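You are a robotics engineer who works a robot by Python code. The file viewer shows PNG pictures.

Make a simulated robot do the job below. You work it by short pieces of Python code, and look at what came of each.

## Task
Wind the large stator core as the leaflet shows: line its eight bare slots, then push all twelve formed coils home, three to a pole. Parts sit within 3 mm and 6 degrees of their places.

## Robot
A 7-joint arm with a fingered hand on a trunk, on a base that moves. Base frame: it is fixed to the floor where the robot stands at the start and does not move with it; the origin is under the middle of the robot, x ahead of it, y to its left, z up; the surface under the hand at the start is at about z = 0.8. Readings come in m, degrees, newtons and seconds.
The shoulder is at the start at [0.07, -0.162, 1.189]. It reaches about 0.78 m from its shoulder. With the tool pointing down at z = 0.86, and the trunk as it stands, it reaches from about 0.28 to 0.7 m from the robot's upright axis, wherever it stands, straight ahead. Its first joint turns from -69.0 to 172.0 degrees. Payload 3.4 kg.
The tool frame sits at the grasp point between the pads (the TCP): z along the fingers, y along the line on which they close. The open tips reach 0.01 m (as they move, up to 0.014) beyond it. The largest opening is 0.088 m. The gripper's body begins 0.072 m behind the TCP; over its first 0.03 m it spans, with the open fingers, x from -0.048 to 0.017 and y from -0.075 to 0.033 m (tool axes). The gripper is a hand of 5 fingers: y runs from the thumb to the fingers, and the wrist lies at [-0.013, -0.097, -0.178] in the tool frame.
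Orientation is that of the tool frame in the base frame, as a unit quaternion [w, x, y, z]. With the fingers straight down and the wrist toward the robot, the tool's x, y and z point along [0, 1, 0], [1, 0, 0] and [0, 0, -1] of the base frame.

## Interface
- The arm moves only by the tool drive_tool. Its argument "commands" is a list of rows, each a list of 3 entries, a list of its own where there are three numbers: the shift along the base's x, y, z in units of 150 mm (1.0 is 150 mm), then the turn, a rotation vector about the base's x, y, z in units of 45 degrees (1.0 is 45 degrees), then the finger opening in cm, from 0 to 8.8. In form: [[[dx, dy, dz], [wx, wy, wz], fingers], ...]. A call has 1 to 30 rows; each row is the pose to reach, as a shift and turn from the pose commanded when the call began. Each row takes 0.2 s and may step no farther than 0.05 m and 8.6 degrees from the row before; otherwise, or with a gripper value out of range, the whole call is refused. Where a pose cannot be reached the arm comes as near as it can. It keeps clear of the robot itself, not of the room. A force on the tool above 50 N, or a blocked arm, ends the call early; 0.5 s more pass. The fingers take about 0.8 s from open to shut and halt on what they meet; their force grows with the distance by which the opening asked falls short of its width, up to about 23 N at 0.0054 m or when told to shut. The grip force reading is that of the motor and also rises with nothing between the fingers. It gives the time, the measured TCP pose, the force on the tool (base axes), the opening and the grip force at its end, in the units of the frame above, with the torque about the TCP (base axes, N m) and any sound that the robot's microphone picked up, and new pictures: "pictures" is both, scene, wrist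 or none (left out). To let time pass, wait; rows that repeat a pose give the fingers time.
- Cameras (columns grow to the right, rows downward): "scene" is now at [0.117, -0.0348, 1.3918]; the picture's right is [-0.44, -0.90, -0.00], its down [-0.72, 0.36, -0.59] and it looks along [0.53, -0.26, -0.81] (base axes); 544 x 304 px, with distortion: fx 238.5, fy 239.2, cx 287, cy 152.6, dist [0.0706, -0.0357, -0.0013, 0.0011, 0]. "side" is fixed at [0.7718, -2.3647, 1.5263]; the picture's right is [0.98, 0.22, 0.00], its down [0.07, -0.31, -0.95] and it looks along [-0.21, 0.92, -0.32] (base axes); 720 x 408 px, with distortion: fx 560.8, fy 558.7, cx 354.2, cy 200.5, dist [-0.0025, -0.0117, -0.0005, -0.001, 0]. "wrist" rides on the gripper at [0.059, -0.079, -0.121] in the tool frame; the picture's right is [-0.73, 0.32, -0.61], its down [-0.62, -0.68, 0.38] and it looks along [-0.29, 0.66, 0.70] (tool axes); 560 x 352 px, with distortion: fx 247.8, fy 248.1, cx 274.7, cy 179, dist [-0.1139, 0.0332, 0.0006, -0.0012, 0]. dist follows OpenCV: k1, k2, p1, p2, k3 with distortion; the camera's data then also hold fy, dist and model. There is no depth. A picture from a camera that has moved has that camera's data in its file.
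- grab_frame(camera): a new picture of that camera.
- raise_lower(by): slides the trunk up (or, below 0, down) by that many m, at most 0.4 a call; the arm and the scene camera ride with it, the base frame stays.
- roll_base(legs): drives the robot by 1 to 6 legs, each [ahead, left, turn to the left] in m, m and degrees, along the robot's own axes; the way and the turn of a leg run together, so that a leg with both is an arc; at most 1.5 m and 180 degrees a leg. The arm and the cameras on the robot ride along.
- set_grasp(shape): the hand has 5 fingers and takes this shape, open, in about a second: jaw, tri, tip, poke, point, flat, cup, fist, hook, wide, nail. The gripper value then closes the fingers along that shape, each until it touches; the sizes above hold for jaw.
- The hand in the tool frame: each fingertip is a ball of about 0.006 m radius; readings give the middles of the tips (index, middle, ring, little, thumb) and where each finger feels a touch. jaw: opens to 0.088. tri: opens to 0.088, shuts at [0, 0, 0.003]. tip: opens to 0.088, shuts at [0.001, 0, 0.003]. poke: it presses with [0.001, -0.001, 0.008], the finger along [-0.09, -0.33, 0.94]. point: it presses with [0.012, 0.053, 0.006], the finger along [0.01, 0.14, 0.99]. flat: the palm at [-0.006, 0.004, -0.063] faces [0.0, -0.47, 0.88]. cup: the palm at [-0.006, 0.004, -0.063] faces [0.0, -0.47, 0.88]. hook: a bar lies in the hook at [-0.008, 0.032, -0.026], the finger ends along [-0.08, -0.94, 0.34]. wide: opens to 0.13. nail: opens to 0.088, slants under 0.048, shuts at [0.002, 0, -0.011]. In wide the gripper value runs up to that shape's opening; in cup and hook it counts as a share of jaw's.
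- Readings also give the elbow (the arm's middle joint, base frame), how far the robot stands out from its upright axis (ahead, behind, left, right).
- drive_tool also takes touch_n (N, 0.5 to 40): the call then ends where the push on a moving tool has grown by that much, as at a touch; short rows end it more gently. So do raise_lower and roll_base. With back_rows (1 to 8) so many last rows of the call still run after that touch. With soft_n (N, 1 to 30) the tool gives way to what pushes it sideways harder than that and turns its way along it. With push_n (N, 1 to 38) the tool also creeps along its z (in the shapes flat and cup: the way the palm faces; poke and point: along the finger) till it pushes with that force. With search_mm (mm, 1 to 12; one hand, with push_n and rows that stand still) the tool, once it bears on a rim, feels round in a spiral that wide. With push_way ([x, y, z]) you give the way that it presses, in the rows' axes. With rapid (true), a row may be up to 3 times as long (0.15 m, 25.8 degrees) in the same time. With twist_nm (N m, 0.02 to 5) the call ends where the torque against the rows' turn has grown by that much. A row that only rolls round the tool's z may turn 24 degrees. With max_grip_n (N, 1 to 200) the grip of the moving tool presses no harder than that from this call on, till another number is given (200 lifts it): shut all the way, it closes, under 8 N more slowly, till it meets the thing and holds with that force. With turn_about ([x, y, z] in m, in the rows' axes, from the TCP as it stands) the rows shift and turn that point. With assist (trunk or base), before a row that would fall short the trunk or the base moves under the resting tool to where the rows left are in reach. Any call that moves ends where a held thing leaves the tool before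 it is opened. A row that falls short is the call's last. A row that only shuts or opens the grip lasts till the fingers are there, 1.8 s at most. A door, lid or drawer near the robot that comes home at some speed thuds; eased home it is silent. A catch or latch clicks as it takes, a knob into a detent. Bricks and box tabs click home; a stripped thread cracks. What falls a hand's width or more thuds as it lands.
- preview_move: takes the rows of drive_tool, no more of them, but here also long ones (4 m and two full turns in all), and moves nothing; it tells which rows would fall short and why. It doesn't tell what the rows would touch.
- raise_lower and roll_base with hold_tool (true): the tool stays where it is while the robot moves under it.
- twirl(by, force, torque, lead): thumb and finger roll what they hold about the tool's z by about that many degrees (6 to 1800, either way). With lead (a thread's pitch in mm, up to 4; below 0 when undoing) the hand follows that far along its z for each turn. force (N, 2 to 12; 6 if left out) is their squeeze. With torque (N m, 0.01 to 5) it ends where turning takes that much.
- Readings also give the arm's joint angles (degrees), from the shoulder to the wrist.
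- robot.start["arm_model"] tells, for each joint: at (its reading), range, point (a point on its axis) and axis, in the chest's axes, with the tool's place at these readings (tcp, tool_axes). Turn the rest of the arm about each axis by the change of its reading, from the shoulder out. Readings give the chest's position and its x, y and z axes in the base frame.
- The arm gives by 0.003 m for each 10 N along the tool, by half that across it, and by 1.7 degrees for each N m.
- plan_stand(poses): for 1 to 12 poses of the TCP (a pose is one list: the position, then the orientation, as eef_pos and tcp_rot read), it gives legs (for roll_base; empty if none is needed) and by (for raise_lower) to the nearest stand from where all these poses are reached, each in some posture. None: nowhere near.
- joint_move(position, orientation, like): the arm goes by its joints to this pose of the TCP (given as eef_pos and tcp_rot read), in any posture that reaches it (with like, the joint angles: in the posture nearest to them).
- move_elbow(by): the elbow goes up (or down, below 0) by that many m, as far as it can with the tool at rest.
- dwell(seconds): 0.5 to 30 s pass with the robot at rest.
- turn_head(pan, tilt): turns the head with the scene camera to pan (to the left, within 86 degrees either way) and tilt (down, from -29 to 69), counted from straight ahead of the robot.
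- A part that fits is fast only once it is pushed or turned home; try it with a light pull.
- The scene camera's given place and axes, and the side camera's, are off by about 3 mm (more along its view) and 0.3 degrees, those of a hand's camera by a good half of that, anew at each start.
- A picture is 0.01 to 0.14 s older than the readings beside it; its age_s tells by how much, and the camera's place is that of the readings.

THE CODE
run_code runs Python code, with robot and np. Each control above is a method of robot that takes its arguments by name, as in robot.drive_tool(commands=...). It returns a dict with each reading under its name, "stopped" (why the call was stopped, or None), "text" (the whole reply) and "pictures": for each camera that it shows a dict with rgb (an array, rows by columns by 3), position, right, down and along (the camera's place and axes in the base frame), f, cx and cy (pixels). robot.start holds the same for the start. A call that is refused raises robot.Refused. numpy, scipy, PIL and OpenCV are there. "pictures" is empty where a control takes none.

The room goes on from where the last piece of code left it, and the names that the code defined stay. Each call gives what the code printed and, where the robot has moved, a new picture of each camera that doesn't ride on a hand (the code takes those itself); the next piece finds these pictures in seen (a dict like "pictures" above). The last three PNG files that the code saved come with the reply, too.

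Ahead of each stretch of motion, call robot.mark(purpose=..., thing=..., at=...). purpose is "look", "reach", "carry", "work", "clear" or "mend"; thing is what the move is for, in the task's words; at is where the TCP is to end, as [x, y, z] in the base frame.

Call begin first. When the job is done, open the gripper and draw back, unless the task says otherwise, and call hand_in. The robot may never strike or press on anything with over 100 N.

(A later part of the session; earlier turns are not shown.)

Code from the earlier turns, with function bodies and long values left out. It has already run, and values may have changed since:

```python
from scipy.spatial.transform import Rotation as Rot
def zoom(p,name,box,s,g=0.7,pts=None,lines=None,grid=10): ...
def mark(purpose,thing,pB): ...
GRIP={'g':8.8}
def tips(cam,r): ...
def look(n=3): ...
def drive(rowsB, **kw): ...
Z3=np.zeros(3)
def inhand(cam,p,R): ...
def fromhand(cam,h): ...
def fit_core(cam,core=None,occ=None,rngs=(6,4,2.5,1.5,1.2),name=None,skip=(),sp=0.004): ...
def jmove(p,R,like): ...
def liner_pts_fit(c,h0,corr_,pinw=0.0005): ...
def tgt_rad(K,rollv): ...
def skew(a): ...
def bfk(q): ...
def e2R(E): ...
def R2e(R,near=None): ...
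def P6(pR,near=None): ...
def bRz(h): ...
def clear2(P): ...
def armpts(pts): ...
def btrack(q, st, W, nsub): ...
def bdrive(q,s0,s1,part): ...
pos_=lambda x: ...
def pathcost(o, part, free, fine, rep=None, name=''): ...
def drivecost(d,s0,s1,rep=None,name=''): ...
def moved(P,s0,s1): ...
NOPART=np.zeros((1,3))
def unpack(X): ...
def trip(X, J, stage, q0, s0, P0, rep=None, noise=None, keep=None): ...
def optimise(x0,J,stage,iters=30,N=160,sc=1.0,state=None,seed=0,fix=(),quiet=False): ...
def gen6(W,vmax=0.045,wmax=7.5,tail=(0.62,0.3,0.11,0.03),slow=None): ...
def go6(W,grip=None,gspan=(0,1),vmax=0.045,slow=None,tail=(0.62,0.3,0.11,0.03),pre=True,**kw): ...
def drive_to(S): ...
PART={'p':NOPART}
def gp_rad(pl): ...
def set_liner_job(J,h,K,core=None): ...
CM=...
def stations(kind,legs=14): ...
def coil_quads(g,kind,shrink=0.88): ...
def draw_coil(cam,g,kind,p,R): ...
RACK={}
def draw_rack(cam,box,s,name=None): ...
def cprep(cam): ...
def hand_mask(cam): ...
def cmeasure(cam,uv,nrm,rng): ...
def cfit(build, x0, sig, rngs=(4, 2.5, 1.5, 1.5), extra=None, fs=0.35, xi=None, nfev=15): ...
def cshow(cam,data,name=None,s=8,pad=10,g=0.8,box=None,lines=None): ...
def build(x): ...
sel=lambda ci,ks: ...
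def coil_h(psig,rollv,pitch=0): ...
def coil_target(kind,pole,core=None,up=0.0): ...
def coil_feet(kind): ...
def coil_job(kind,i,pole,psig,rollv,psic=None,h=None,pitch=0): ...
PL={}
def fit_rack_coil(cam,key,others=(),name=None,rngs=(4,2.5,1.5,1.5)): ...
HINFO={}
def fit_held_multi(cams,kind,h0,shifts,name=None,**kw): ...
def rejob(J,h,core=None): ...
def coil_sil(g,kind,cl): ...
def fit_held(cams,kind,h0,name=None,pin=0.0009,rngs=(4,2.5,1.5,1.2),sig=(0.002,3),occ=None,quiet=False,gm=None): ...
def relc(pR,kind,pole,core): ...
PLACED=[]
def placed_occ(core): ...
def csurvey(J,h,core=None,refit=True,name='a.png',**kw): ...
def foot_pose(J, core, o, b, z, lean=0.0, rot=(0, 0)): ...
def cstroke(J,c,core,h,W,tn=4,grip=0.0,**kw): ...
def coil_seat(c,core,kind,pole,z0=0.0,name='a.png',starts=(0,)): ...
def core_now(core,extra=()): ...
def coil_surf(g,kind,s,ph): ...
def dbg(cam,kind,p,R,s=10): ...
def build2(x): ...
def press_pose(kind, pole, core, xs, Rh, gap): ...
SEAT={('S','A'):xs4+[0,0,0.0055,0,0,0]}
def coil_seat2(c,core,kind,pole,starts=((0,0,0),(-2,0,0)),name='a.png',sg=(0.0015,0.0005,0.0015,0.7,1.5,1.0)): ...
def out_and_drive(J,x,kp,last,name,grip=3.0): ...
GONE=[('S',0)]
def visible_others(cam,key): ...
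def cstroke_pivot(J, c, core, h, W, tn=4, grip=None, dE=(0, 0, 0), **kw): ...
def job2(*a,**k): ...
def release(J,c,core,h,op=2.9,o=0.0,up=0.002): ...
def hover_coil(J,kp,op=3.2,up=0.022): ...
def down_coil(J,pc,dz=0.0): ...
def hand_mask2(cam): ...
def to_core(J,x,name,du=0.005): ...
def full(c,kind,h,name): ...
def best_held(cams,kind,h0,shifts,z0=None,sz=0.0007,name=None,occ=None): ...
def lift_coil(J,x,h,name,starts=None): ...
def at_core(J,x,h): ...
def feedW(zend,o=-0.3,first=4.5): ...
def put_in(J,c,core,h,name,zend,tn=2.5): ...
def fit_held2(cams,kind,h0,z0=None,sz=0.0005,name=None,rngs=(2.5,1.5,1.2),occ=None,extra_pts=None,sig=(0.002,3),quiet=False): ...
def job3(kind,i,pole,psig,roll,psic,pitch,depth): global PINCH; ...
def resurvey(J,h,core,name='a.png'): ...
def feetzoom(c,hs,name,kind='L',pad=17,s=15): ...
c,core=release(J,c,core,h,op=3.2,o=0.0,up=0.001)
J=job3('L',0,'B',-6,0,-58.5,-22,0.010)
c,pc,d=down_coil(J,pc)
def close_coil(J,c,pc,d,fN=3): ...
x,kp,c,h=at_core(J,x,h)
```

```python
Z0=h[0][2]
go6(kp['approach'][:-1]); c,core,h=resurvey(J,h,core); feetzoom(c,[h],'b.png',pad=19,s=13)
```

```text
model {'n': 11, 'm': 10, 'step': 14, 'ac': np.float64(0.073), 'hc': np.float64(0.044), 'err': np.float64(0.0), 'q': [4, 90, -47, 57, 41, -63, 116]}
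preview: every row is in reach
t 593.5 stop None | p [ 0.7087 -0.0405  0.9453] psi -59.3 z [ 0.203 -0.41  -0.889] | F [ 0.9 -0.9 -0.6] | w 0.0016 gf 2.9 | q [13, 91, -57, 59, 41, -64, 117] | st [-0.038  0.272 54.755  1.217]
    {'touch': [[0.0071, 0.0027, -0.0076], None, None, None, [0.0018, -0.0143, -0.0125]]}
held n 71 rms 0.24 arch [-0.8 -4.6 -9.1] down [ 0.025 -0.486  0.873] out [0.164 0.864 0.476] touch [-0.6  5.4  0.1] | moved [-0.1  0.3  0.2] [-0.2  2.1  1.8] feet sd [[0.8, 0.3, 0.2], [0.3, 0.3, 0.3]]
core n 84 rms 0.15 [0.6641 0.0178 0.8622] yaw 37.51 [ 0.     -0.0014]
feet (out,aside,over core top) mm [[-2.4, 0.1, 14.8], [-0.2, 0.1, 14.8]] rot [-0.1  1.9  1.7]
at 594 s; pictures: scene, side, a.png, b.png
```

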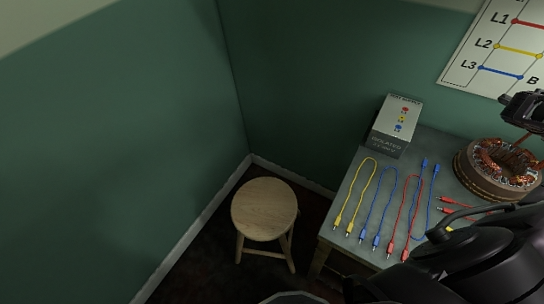

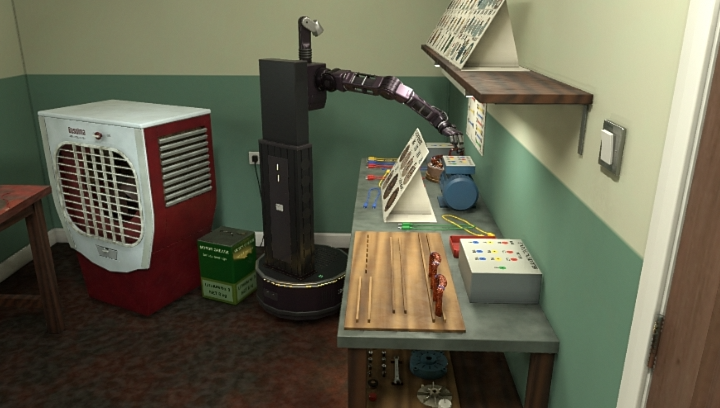

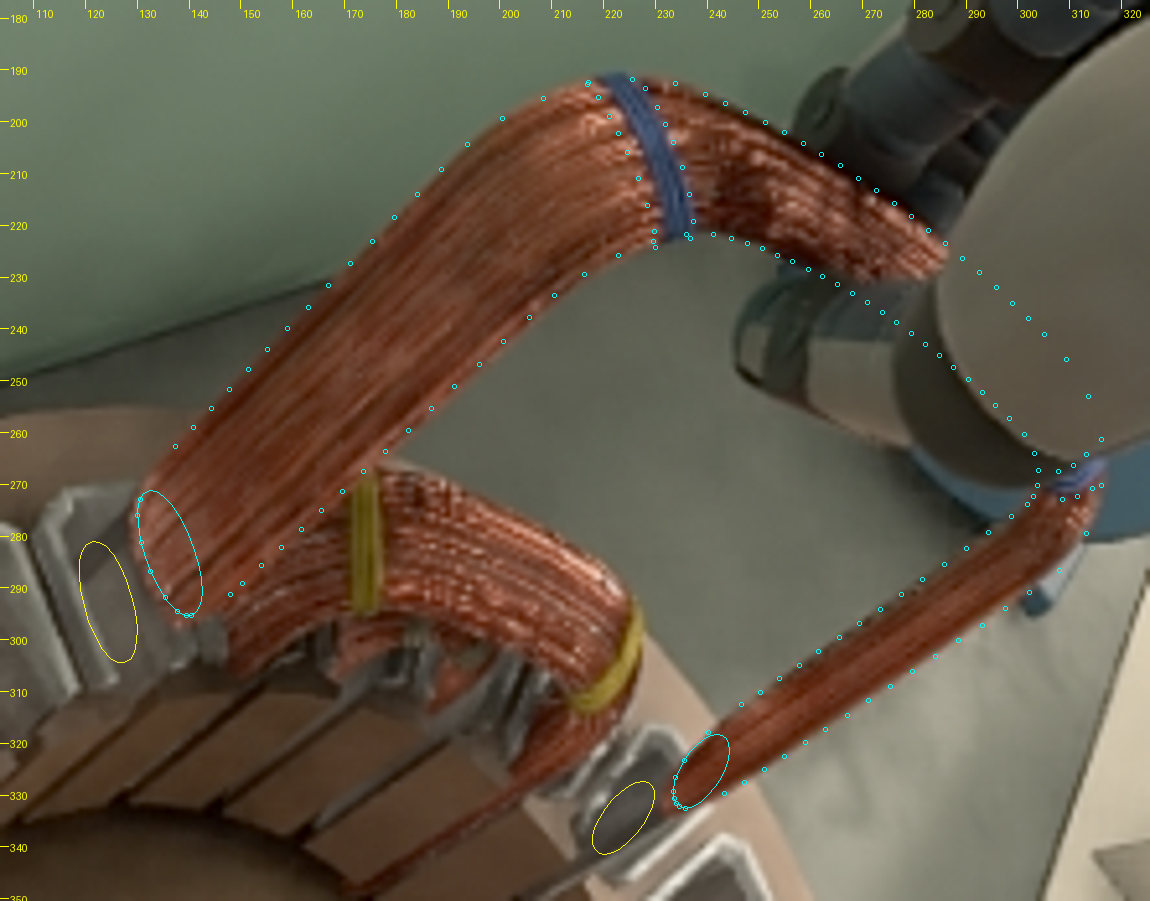

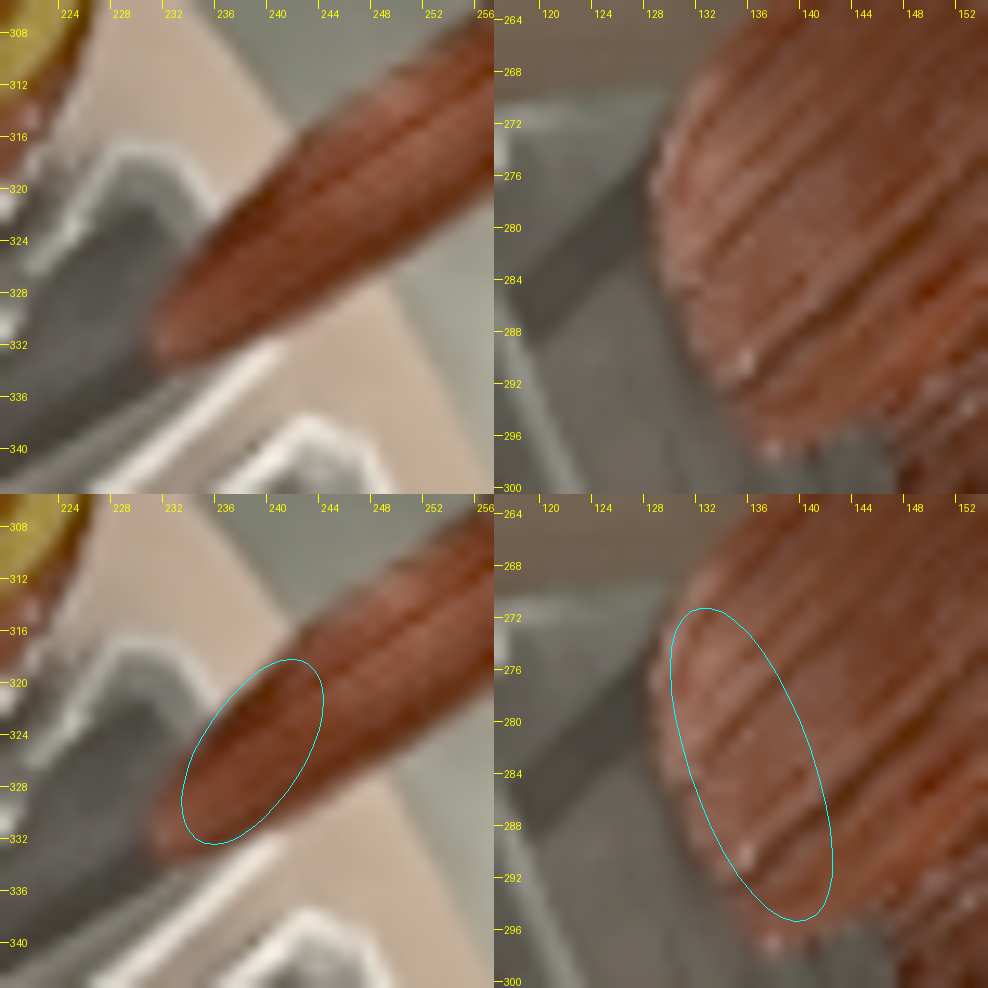

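```python
EP=[(-4.,(-0.8,0.6),15.0,0.4),(4.,(-1,0),-128.4,0.4),(4.,(0,1),297.3,0.4)]
LL0=CM['LL']
for dL in (0,0.8,1.6):
    CM['LL']=LL0+dL; h5=fit_held2([c],'L',h,Z0,0.0008,None,extra_pts=EP,rngs=(3,2,1.5,1.2)); print(dL,'w %.1f'%HINFO['i']['w']); relc(fromhand(c,h5),'L','B',core)
CM['LL']=LL0+0.8; h5=fit_held2([c],'L',h,Z0,0.0008,'a.png',extra_pts=EP,rngs=(3,2,1.5,1.2),quiet=True); feetzoom(c,[h5],'b.png',pad=19,s=13)
```

```text
held n 94 rms 0.28 arch [-1.4 -4.1 -8. ] down [ 0.045 -0.517  0.855] out [0.177 0.846 0.503] touch [-1.5  6.2  0.6] | moved [-0.6  0.5  1.2] [1.4 1.8 0.7] feet sd [[0.2, 0.1, 0.2], [0.2, 0.1, 0.2]]
0 w 87.5
feet (out,aside,over core top) mm [[-4.4, 0.9, 15.5], [-1.3, 1.0, 13.6]] rot [1.4 3.7 2.3]
held n 92 rms 0.30 arch [-1.5 -4.3 -8.4] down [ 0.042 -0.507  0.861] out [0.172 0.853 0.493] touch [-1.1  6.2  0.3] | moved [-0.7  0.3  0.7] [1.2 1.2 0.4] feet sd [[0.2, 0.1, 0.2], [0.2, 0.1, 0.2]]
0.8 w 87.0
feet (out,aside,over core top) mm [[-3.8, 0.7, 14.7], [-1.0, 0.7, 13.1]] rot [1.1 3.1 2.1]
held n 92 rms 0.30 arch [-1.  -4.2 -8.4] down [ 0.03  -0.498  0.866] out [0.164 0.857 0.488] touch [-1.2  5.8  0.5] | moved [-0.2  0.3  0.7] [0.4 0.7 0. ] feet sd [[0.2, 0.1, 0.2], [0.1, 0.1, 0.2]]
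1.6 w 87.5
feet (out,aside,over core top) mm [[-2.9, 0.2, 13.1], [-0.6, 0.2, 12.7]] rot [0.3 2.6 1.7]
at 594 s; pictures: a.png, b.png
```

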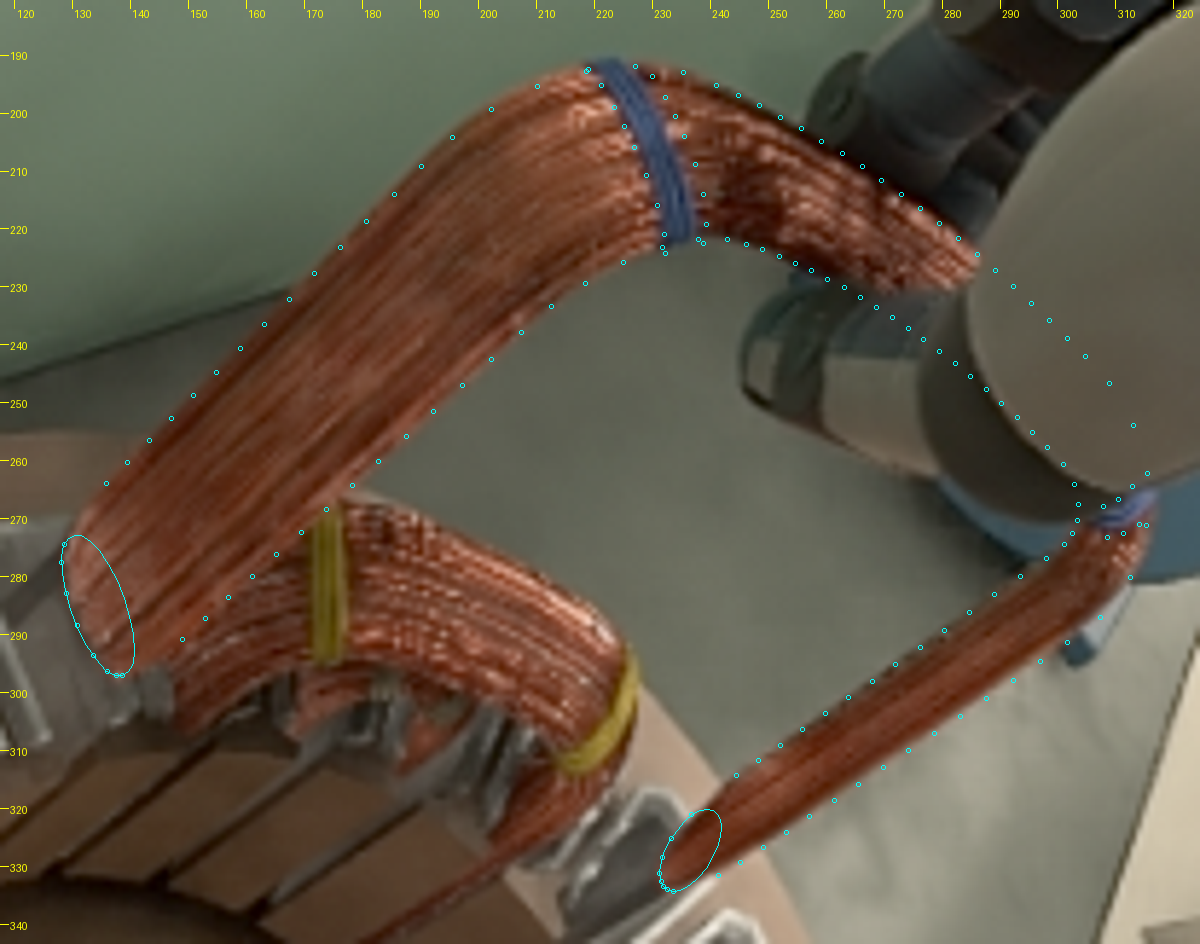

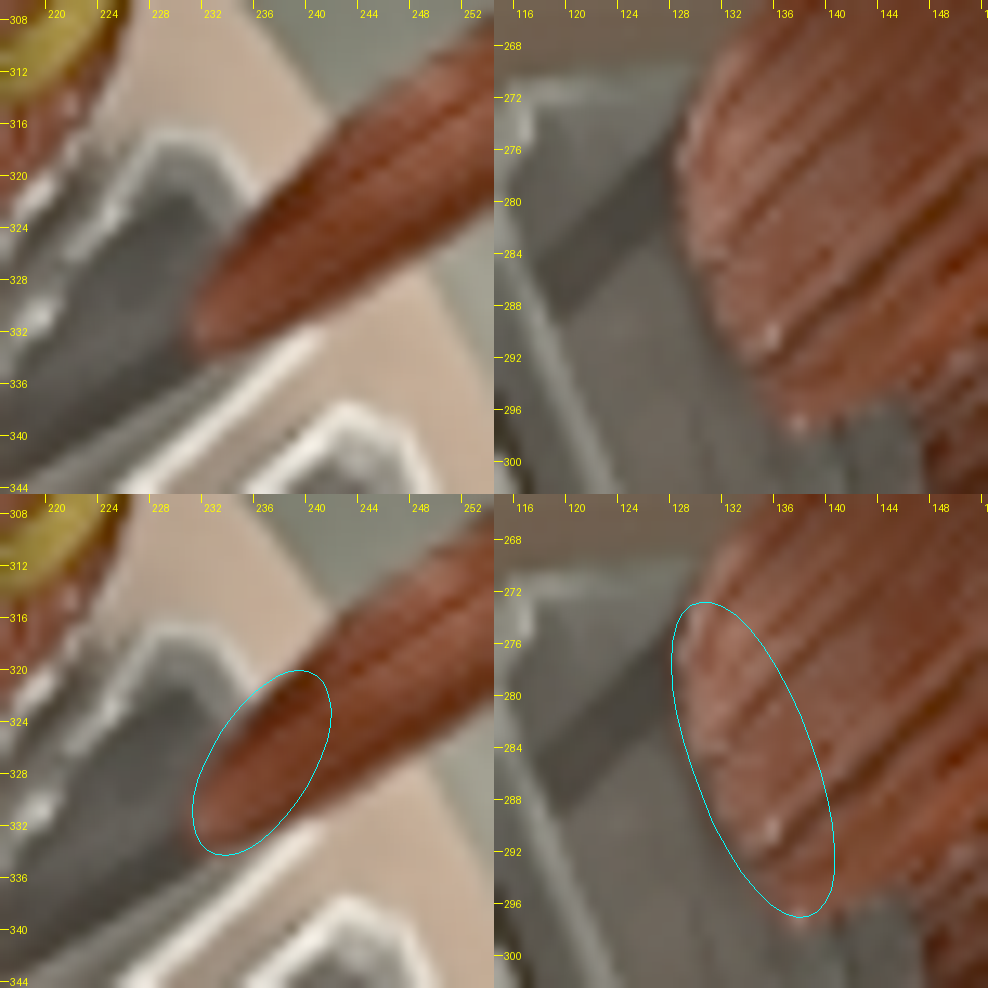

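```python
h=h5; Z0=h[0][2]; r=cstroke(J,c,core,h,[(-1,0,11,2.2),(0,0,8,1.3),(0,0,6.2,1.2),(0,0,6.2,1.2)],tn=2.5)
c=look(10); c['mask']=hand_mask(c); p_,R_=fromhand(c,h); core=fit_core(c,core,np.concatenate([coil_quads(CM,'L',1.35)@R_.T+p_]+placed_occ(core))); relc((p_,R_),'L','B',core)
h6=fit_held2([c],'L',h,Z0,0.0005,'a.png'); relc(fromhand(c,h6),'L','B',core)
feetzoom(c,[h,inhand(c,*coil_target('L','B',core,0.0455+0.0033))],'b.png',pad=19,s=13)
```

```text
t 594.8 stop None | p [ 0.7086 -0.041   0.937 ] psi -60.5 z [ 0.189 -0.449 -0.873] | F [ 0.8  0.3 -0.9] | w 0.0016 gf 3.3 | q [14, 88, -55, 56, 38, -67, 116] | st [-0.038  0.272 54.755  1.217]
    {'touch': [[0.0058, 0.0025, -0.0069], None, None, None, [0.0028, -0.0134, -0.0132]]}
core n 79 rms 0.14 [0.6639 0.0175 0.8619] yaw 37.34 [ 0.0013 -0.0008]
feet (out,aside,over core top) mm [[-0.4, -0.1, 5.1], [0.2, -0.1, 5.2]] rot [-0.1  1.4  0.4]
held n 91 rms 0.29 arch [-1.  -4.4 -8.7] down [ 0.036 -0.507  0.861] out [0.167 0.853 0.495] touch [-0.7  5.5  0.5] | moved [ 0.5 -0.1 -0.2] [-0.3  0.1 -0.3] feet sd [[0.3, 0.2, 0.2], [0.2, 0.2, 0.2]]
feet (out,aside,over core top) mm [[-0.4, 0.0, 4.9], [-0.3, 0.0, 5.6]] rot [-0.5  1.5  0.1]
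at 595 s; pictures: scene, side, a.png, b.png
```

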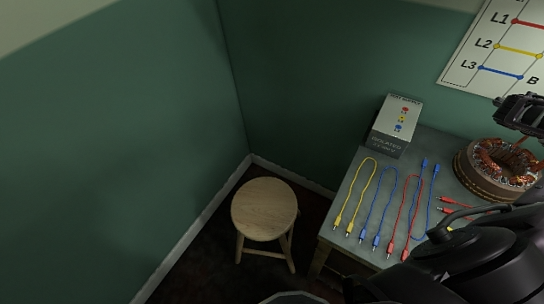

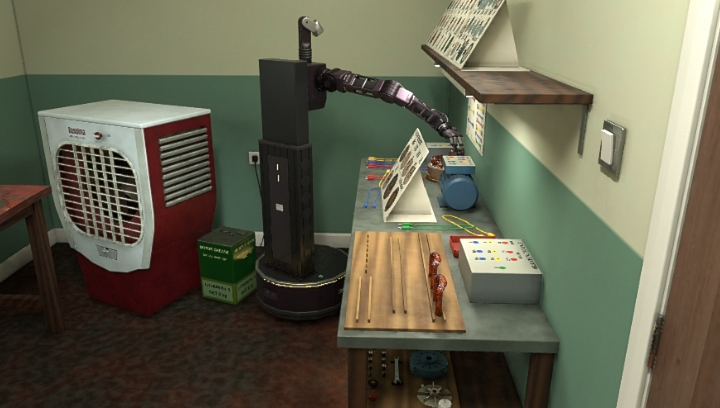

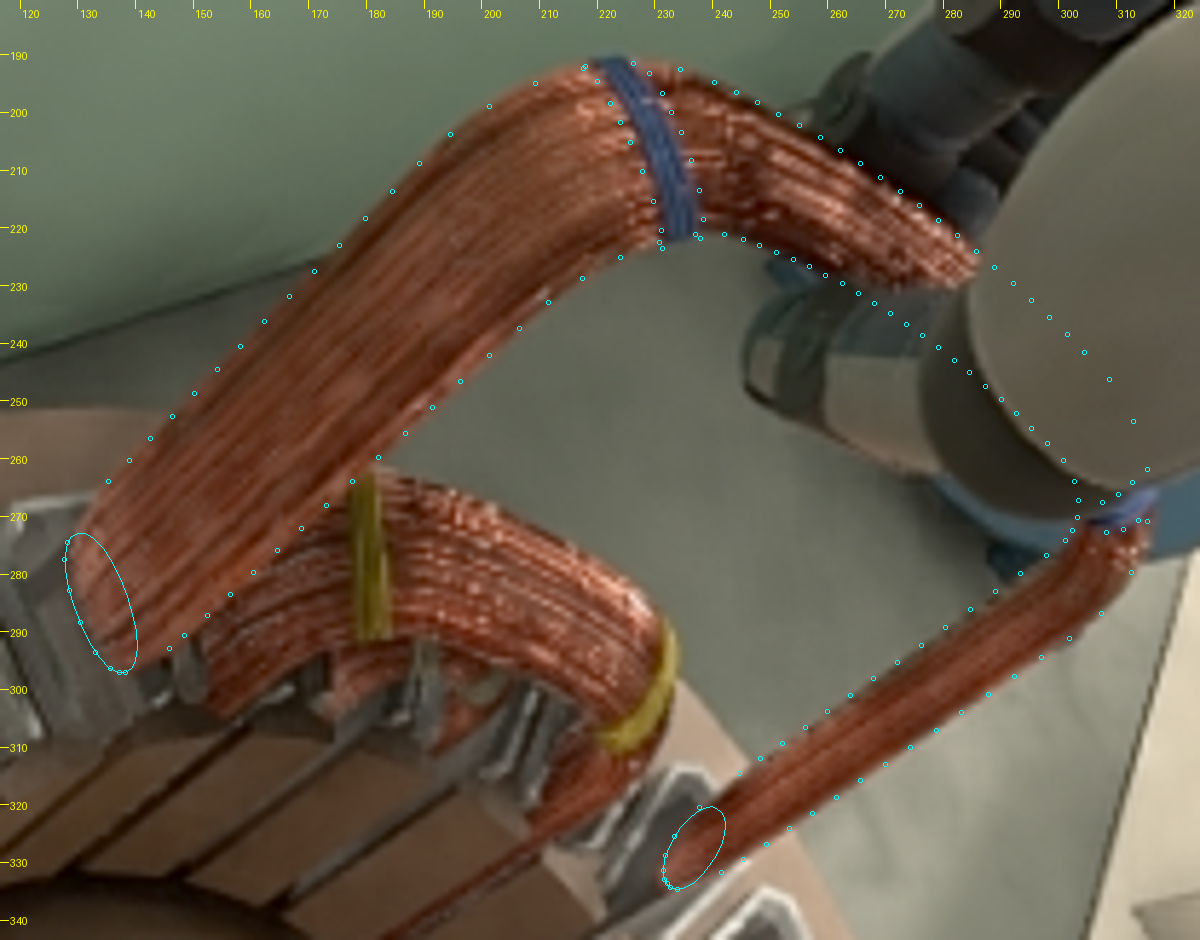

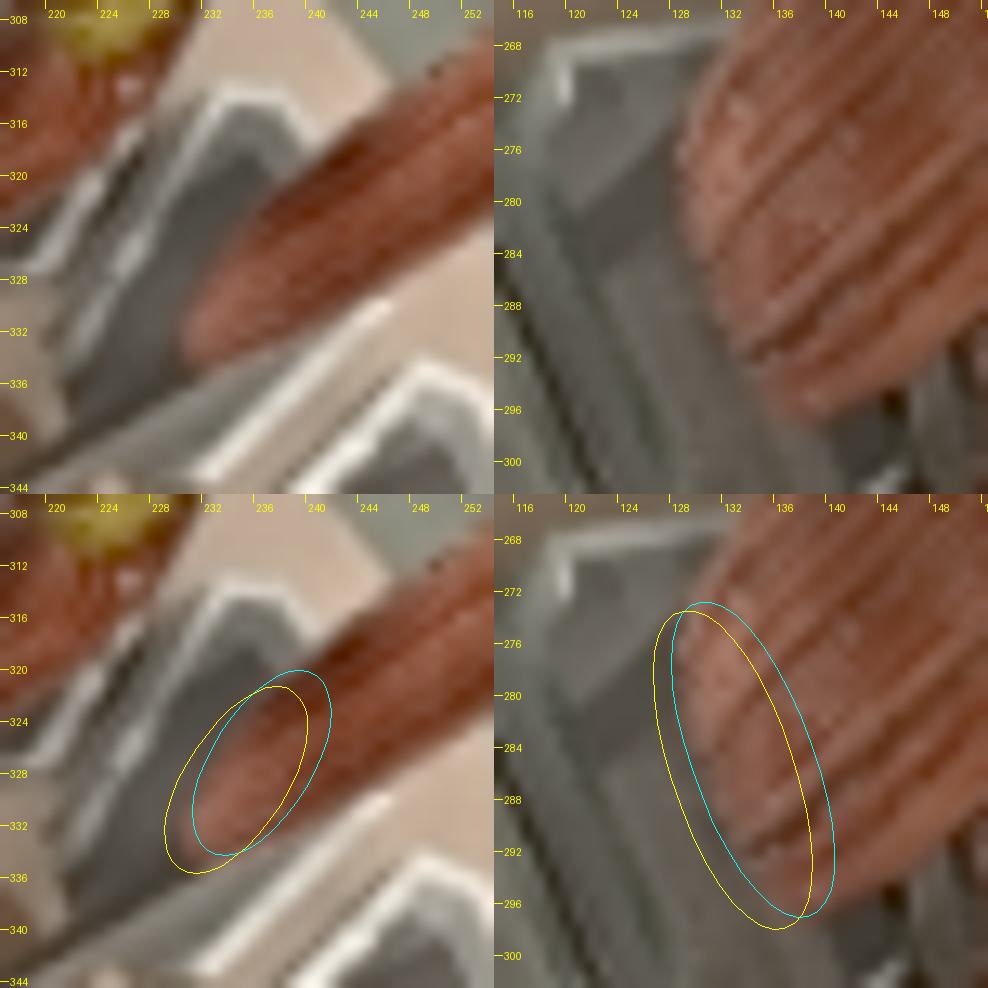

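```python
h=h6; mark('work','large coil 2',J['Tq'][:3]+[0,0,0.018])
W=[(o,b,z,float(np.interp(-z,[0,20],[1.2,0.2]))) for o,b,z,t in feedW(-27.5,-0.3,4.0)]
r=cstroke(J,c,core,h,W,tn=2.5)
c,core,h=csurvey(J,h,core,False,'a.png')
```

```text
t 597.2 stop None | p [ 0.7065 -0.04    0.9058] psi -61.2 z [ 0.201 -0.466 -0.862] | F [-0.2  0.  -1.4] | w 0.0013 gf 2.9 | q [14, 82, -55, 50, 33, -66, 118] | st [-0.038  0.272 54.755  1.217]
    {'touch': [[0.0074, 0.0029, -0.007], None, None, None, [0.002, -0.014, -0.0133]]}
core n 99 rms 0.18 [0.6643 0.0173 0.8631] yaw 37.41 [0.0026 0.0016]
feet (out,aside,over core top) mm [[-0.8, -0.9, -27.9], [-1.4, -0.9, -27.7]] rot [-0.1  0.1 -0.4]
at 597 s; pictures: scene, side, a.png
```

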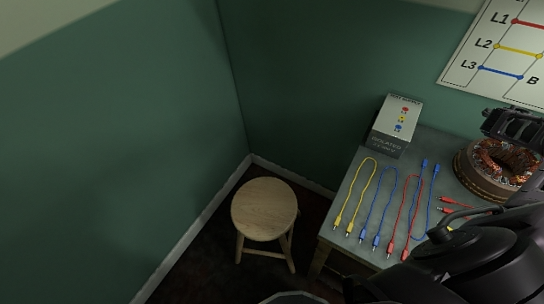

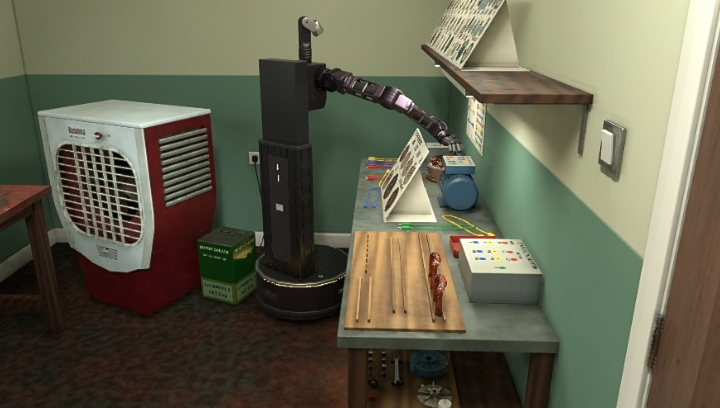

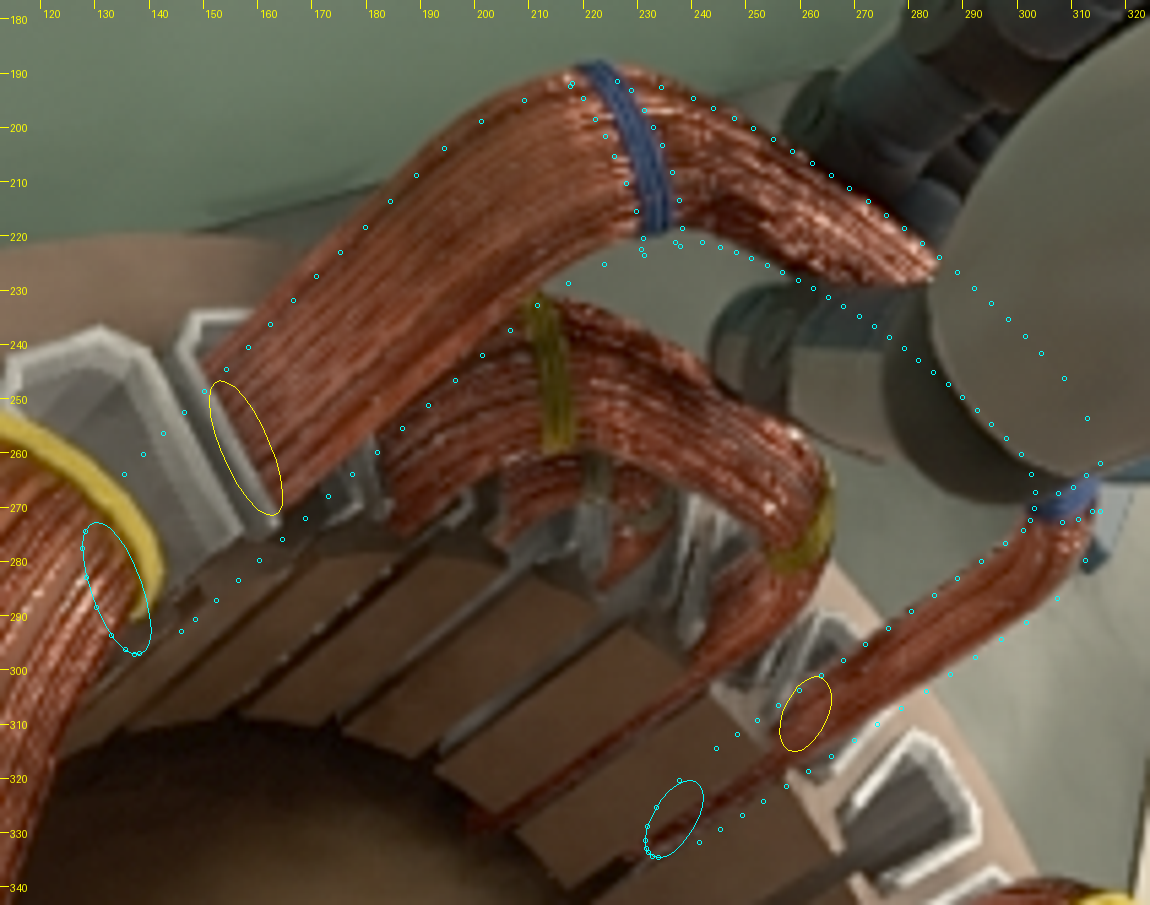

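```python
def releaseL(J,c,core,op,up,inw):
    Rt=coil_target(J['kind'],J['pole'],core)[1]; I=-Rt[:,0]*inw; U=np.array([0,0,up])
    r=drive([(U*.4,Z3,1.0),(U*.8,Z3,1.9),(U,Z3,2.7),(U+I*.4,Z3,(2.7+op)/2),(U+I,Z3,op),(U+I,Z3,op)],touch_n=5); print(r.get('sound'))
    PLACED.append((J['kind'],J['pole'])); GONE.append((J['kind'],J['i']))
    c,core=core_now(core); SEAT[J['kind'],J['pole']]=coil_seat2(c,core,J['kind'],J['pole'],name='a.png')
    p,R=coil_target(J['kind'],J['pole'],core); print('tips',((tips(c,c['r'])[[0,1,4]]-p)@R*1000).round(1).tolist()); return c,core
c,core=releaseL(J,c,core,5.0,0.004,0.002); zoom(c,'b.png',(40,130,380,352),3.3)
```

```text
t 599.4 stop None | p [ 0.7054 -0.038   0.9086] psi -61.3 z [ 0.201 -0.467 -0.861] | F [-0.1 -0.1 -0.5] | w 0.0484 gf 0.1 | q [14, 83, -55, 52, 34, -67, 119] | st [-0.038  0.272 54.755  1.217]
None
core n 89 rms 0.18 [0.6649 0.0181 0.8616] yaw 37.42 [0.001  0.0015]
coil L B off mm [-1.42 -0.01 -0.73] rot [0.4 1.5 0.4] n 40 rms 0.24 sd [0.64 0.33 0.41] [0.4 0.8 0.4]
tips [[34.8, 0.3, 28.5], [32.2, -13.7, 29.6], [-19.9, 1.1, -1.7]]
at 599 s; pictures: scene, side, a.png, b.png
```

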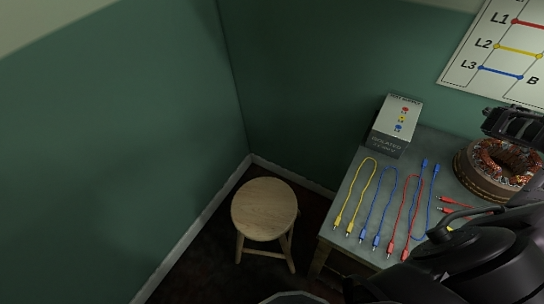

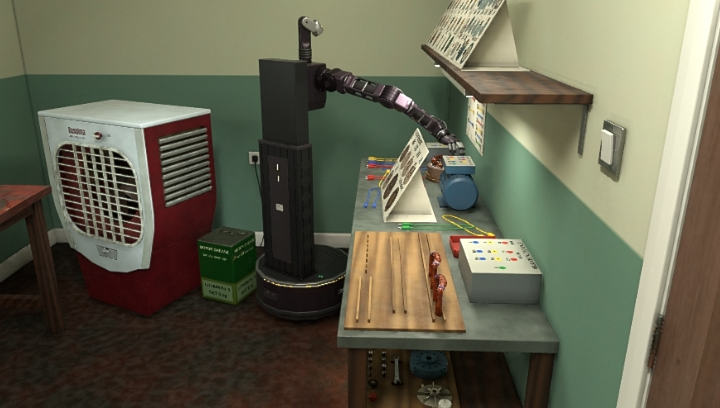

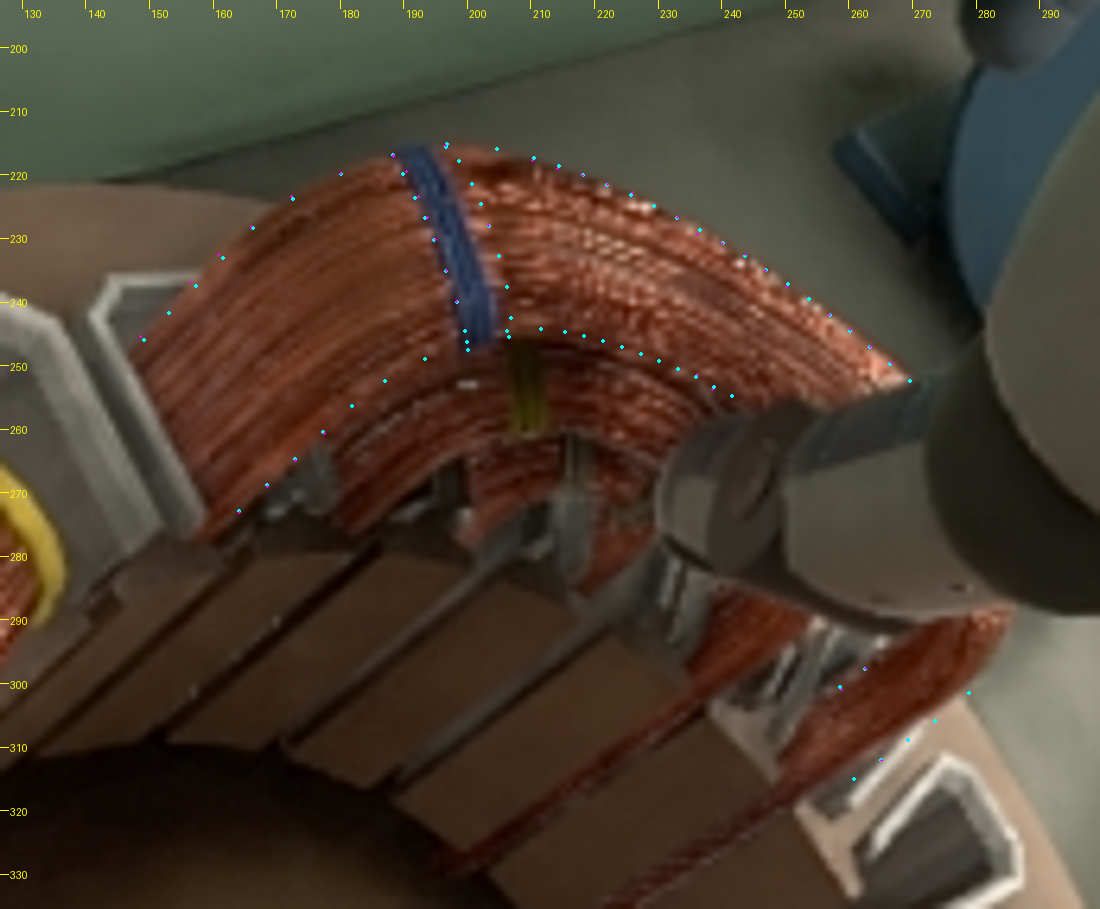

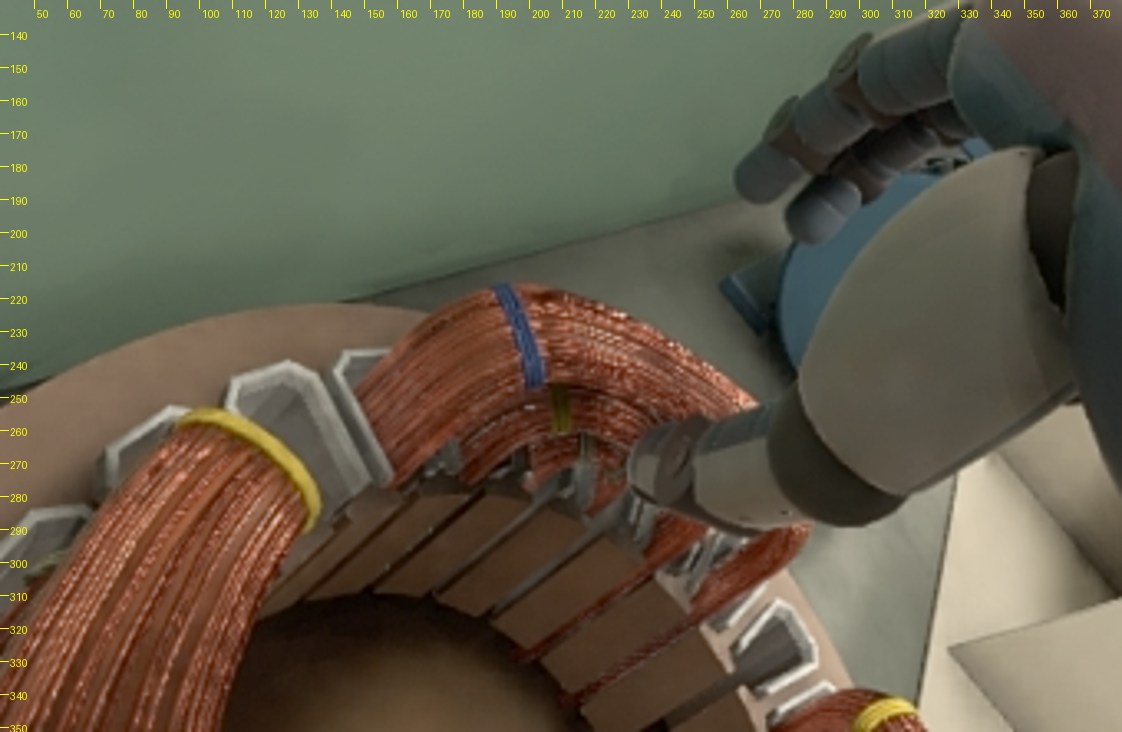

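```python
J=job3('L',2,'A',-6,0,31.5,-18,0.0095); print(J['G'],J['Tp'])
x0=PL['MA3'][0].copy(); x0[13]=-0.62; x0[12]=-0.08; x0[:6]=[0.58,-0.01,1.0,-35,0,-10]; x0[6:12]=[0.43,-0.2,1.01,10,0,5]
x,kp,cst=optimise(x0,J,0,iters=60,N=160,sc=0.8,seed=2); print(kp['out'].round(3)); print(kp['approach'].round(3))
```

```text
[  0.521   -1.0555   0.8785  -6.       0.     -18.    ] [  0.7155   0.0581   0.9451  31.43     0.     -18.    ]
cost 75.0
out       rows 9 m 12 fine 0 rate 14 ac 0.095 hc 0.052/0.051 err 0.0017 q [23, 135, -109, 130, 14, -26, 138]
drive     to [-0.088 -0.747 44.084  1.217] clr 0.039 umax -0.033 tin 0.121
reach     rows 7 m 13 fine 21 rate 13 ac 0.142 hc 0.043/0.117 err 0.0014 q [62, 108, -122, 94, -30, -30, 151]
lift      rows 6 m 12 fine 0 rate 12 ac 0.155 hc 0.055/0.130 err 0.0013 q [52, 135, -94, 132, -29, -3, 132]
drive     to [-0.043  0.2   36.188  1.217] clr 0.040 umax -0.043 tin 0.117
approach  rows 10 m 13 fine 22 rate 13 ac 0.056 hc 0.033/0.023 err 0.0016 q [37, 66, -48, 47, -54, 24, 127]
{'V1': [0.628, -0.027, 0.961, -52.7, -5.125, -19.559], 'C1': [0.414, -0.284, 0.947, -25.167, -9.403, 11.849], 'S1': [-0.088, -0.747, 44.084], 'C2': [0.484, -0.147, 1.022, 30.1, 7.6, -13.477], 'S2': [-0.043, 0.2, 36.188], 'V2': [0.589, 0.007, 1.072, 39.317, 4.099, -19.586]}
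[[  0.705  -0.038   0.909 -62.716  -2.338 -30.469]
 [  0.705  -0.038   0.944 -62.716  -2.338 -30.469]
 [  0.628  -0.027   0.961 -52.7    -5.125 -19.559]
 [  0.375  -0.012   0.947 -25.167  -9.403  11.849]]
[[  0.416  -0.012   1.022  22.204   7.6   -13.477]
 [  0.589   0.007   1.072  39.317   4.099 -19.586]
 [  0.716   0.058   0.965  31.43    0.    -18.   ]
 [  0.716   0.058   0.945  31.43    0.    -18.   ]
 [  0.716   0.058   0.885  31.43    0.    -18.   ]]
at 599 s; pictures: none, as the robot has not moved
```

```python
x[2]=0.975; x,kp,cst=optimise(x,J,0,iters=15,N=160,sc=0.3,seed=5,fix=(2,)); PL['LA3']=(x,kp,cst); assert cst<85
PART['p']=NOPART; mark('clear','large coil 2',kp['out'][-1,:3]); go6(kp['out'],3.7,(0.4,0.9))
x,kp,cst=optimise(x,J,1,iters=6,N=140,sc=0.2,quiet=True); mark('reach','large coil 3',J['G'][:3]); drive_to(unpack(x)['S1'])
x,kp,cst=optimise(x,J,2,iters=5,N=140,sc=0.3); print(kp['reach'].round(3))
```

```text
cost 75.4
out       rows 8 m 12 fine 0 rate 15 ac 0.095 hc 0.062/0.051 err 0.0015 q [26, 135, -111, 130, 15, -30, 139]
drive     to [-0.087 -0.761 45.168  1.217] clr 0.041 umax -0.034 tin 0.121
reach     rows 7 m 14 fine 22 rate 12 ac 0.142 hc 0.042/0.117 err 0.0014 q [60, 108, -121, 96, -28, -32, 150]
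lift      rows 7 m 11 fine 0 rate 11 ac 0.155 hc 0.055/0.130 err 0.0012 q [52, 136, -94, 132, -30, -3, 131]
drive     to [-0.042  0.199 36.707  1.217] clr 0.038 umax -0.042 tin 0.118
approach  rows 10 m 13 fine 23 rate 13 ac 0.055 hc 0.033/0.023 err 0.0017 q [38, 68, -53, 48, -48, 22, 124]
{'V1': [0.62, -0.029, 0.975, -53.293, -4.644, -18.828], 'C1': [0.41, -0.293, 0.943, -28.91, -9.748, 9.743], 'S1': [-0.087, -0.761, 45.168], 'C2': [0.486, -0.141, 1.021, 30.976, 7.273, -13.36], 'S2': [-0.042, 0.199, 36.707], 'V2': [0.588, 0.018, 1.069, 42.693, 2.002, -20.41]}
model {'n': 12, 'm': 12, 'step': 17, 'ac': np.float64(0.09), 'hc': np.float64(0.047), 'err': np.float64(0.0), 'q': [24, 134, -111, 130, 13, -30, 142]}
preview: every row is in reach
t 602.7 stop None | p [ 0.3708 -0.0205  0.9427] psi -30.7 z [-0.222 -0.058 -0.973] | F [ 0.5 -0.2 -0.6] | w 0.0373 gf 0.0 | q [27, 135, -112, 131, 14, -30, 139] | st [-0.039  0.272 54.755  1.218]
drive clr 0.044 umax -0.034 tin 0.120
t 608.0 stop None | p [ 0.2688 -1.0868  0.9429] psi -40.2 z [-0.232 -0.022 -0.972] | F [ 0.7 -1.  -0.2] | w 0.0373 gf 0.0 | q [27, 135, -112, 131, 14, -31, 139] | st [-0.088 -0.733 45.256  1.218]
landed off [-0.004  0.022  0.012]
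cost 48.5
reach     rows 7 m 14 fine 18 rate 15 ac 0.142 hc 0.042/0.117 err 0.0015 q [73, 111, -129, 91, -32, -26, 149]
lift      rows 7 m 11 fine 0 rate 14 ac 0.155 hc 0.055/0.130 err 0.0014 q [53, 136, -95, 131, -30, -2, 131]
drive     to [-0.042  0.197 35.748  1.218] clr 0.041 umax -0.042 tin 0.118
approach  rows 10 m 13 fine 23 rate 13 ac 0.055 hc 0.032/0.023 err 0.0018 q [40, 66, -54, 48, -51, 22, 126]
{'V1': [0.62, -0.029, 0.975, -53.293, -4.644, -18.828], 'C1': [0.41, -0.293, 0.943, -28.91, -9.748, 9.743], 'S1': [-0.084, -0.755, 45.244], 'C2': [0.486, -0.142, 1.021, 31.784, 7.124, -13.405], 'S2': [-0.042, 0.197, 35.748], 'V2': [0.592, 0.017, 1.07, 41.137, 5.533, -20.846]}
[[  0.269  -1.087   0.943 -38.617  -9.444   9.672]
 [  0.521  -1.055   0.928  -6.      0.    -18.   ]
 [  0.521  -1.055   0.878  -6.      0.    -18.   ]]
at 608 s; pictures: scene, side
```

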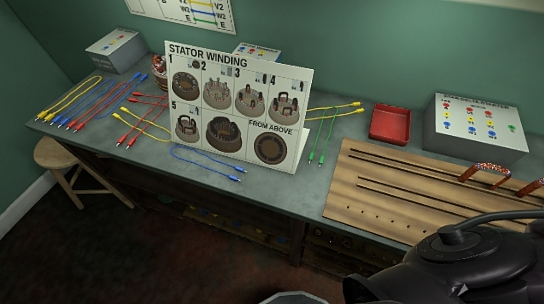

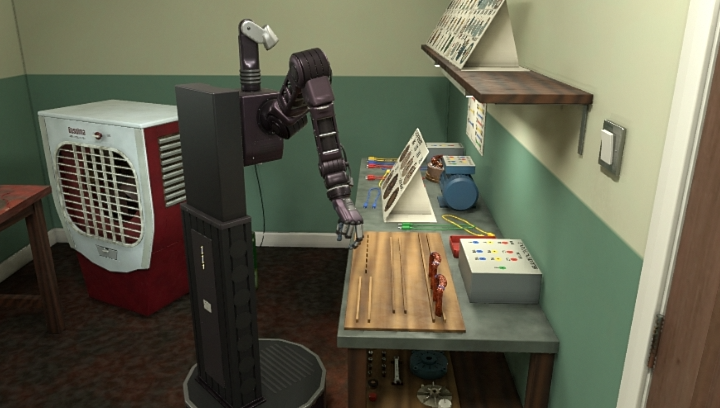

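```python
for i in range(4): RACK['L',i]=RACK['L',i]+np.array([0,0,0.0008])
c,pc=hover_coil(J,kp,3.6,0.030)
assert np.linalg.norm(pc[0]-RACK['L',2])<0.006
c,pc,d=down_coil(J,pc)
```

```text
model {'n': 10, 'm': 13, 'step': 9, 'ac': np.float64(0.166), 'hc': np.float64(0.127), 'err': np.float64(0.0), 'q': [63, 114, -119, 95, -28, -24, 146]}
preview: every row is in reach
t 610.3 stop None | p [ 0.5212 -1.0548  0.9116] psi -6.0 z [ 0.308 -0.032 -0.951] | F [ 0.   0.7 -0.8] | w 0.0365 gf 0.2 | q [65, 116, -119, 96, -26, -24, 142] | st [-0.087 -0.733 45.256  1.218]
coil ('L', 2) n 239 rms 0.27 d mm [-1.15  1.96  1.09] [-0.03  0.09] yaw 1.0 sd [0.16 0.29 0.19]
to go [ -1.4   1.4 -31.2] [[0.0074, 0.0239, 0.0039], [-0.007, 0.024, 0.0034], [-0.0204, -0.0063, -0.0465], [-0.0297, -0.0067, -0.0524], [-0.0001, -0.0246, 0.0021]]
t 611.6 stop None | p [ 0.5205 -1.0547  0.8776] psi -6.0 z [ 0.308 -0.032 -0.951] | F [-0.2  0.6 -0.2] | w 0.0365 gf 0.0 | q [74, 113, -129, 92, -31, -26, 147] | st [-0.087 -0.733 45.256  1.218]
coil ('L', 2) n 194 rms 0.29 d mm [-1.51  2.31 -0.44] [-0.28  0.19] yaw 0.6 sd [0.16 0.31 0.18]
left [-1.2  1.7  1.2]
tips rel arch [[26.9, 3.5, -4.0], [25.4, -10.8, -3.5], [-20.3, 0.9, -17.3]]
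at 612 s; pictures: scene, side, a.png
```

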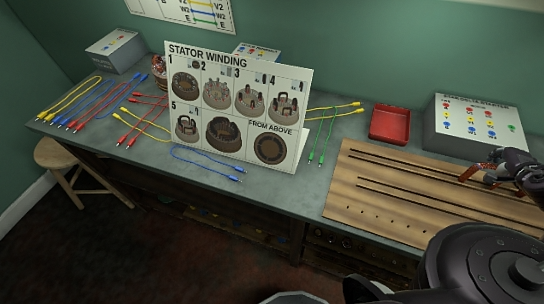

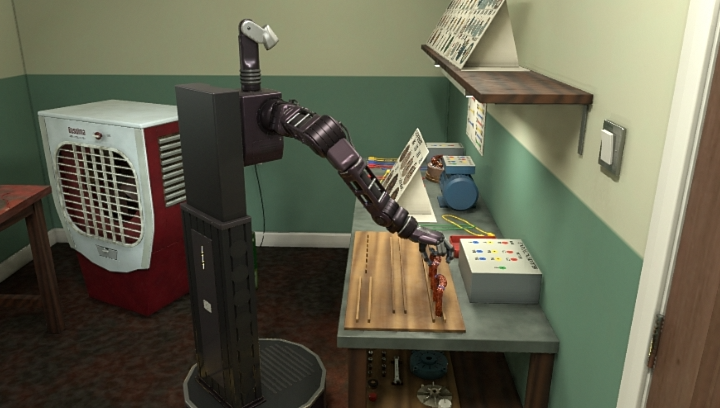

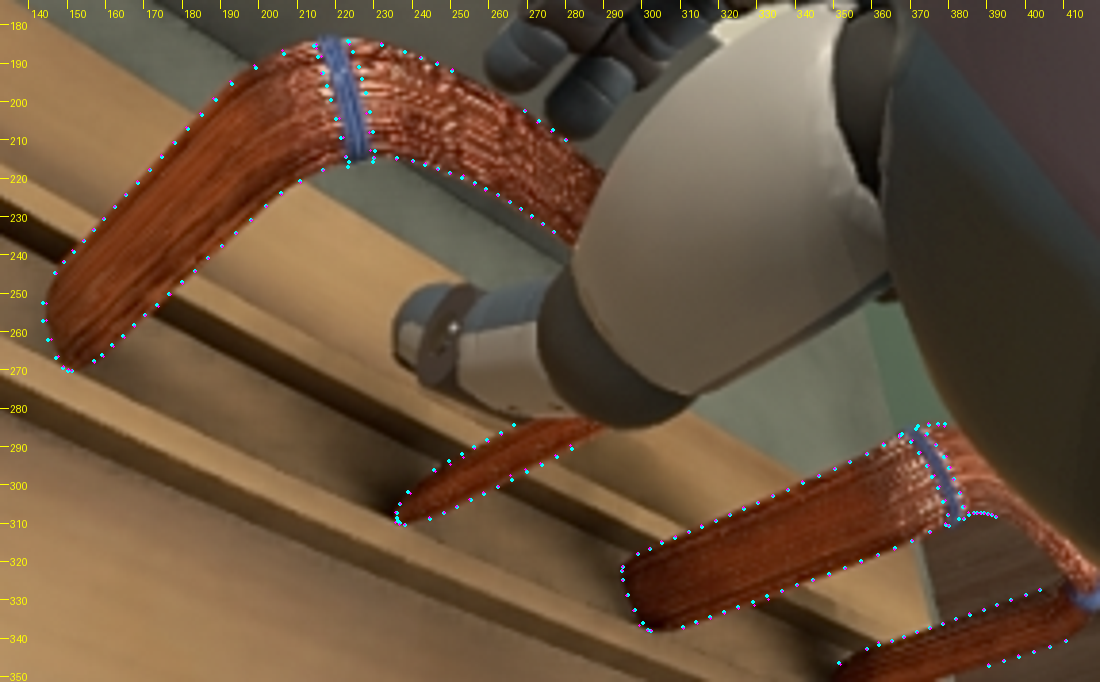

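```python
c,h=close_coil(J,c,pc,d*np.array([0.7,1,0.7]),3)
```

```text
t 613.9 stop None | p [ 0.5191 -1.0557  0.8793] psi -6.1 z [ 0.309 -0.032 -0.951] | F [0.3 0.9 1.7] | w 0.0015 gf 2.9 | q [73, 113, -129, 92, -31, -26, 146] | st [-0.087 -0.732 45.256  1.218]
    {'mean force': [0.2, -0.05, 1.11], 'touch': [[0.0068, 0.0039, -0.0101], None, None, None, [0.0017, -0.0159, -0.0112]]}
[[0.0068, 0.0048, 0.0045], [-0.0071, 0.0049, 0.0034], [-0.0014, -0.0126, 0.0022]]
held n 82 rms 0.24 arch [-1.9 -3.1 -7.3] down [ 0.003 -0.242  0.97 ] out [0.103 0.965 0.24 ] touch [-3.   6.5  2.5] | moved [-0.  -0.1 -0. ] [ 0.1 -0.1  0. ] feet sd [[0.3, 0.2, 0.3], [0.2, 0.2, 0.3]]
in rack [-4.4 -3.8 -0. ] [-0.2 -4.1 -0.2]
at 614 s; pictures: scene, side, a.png
```

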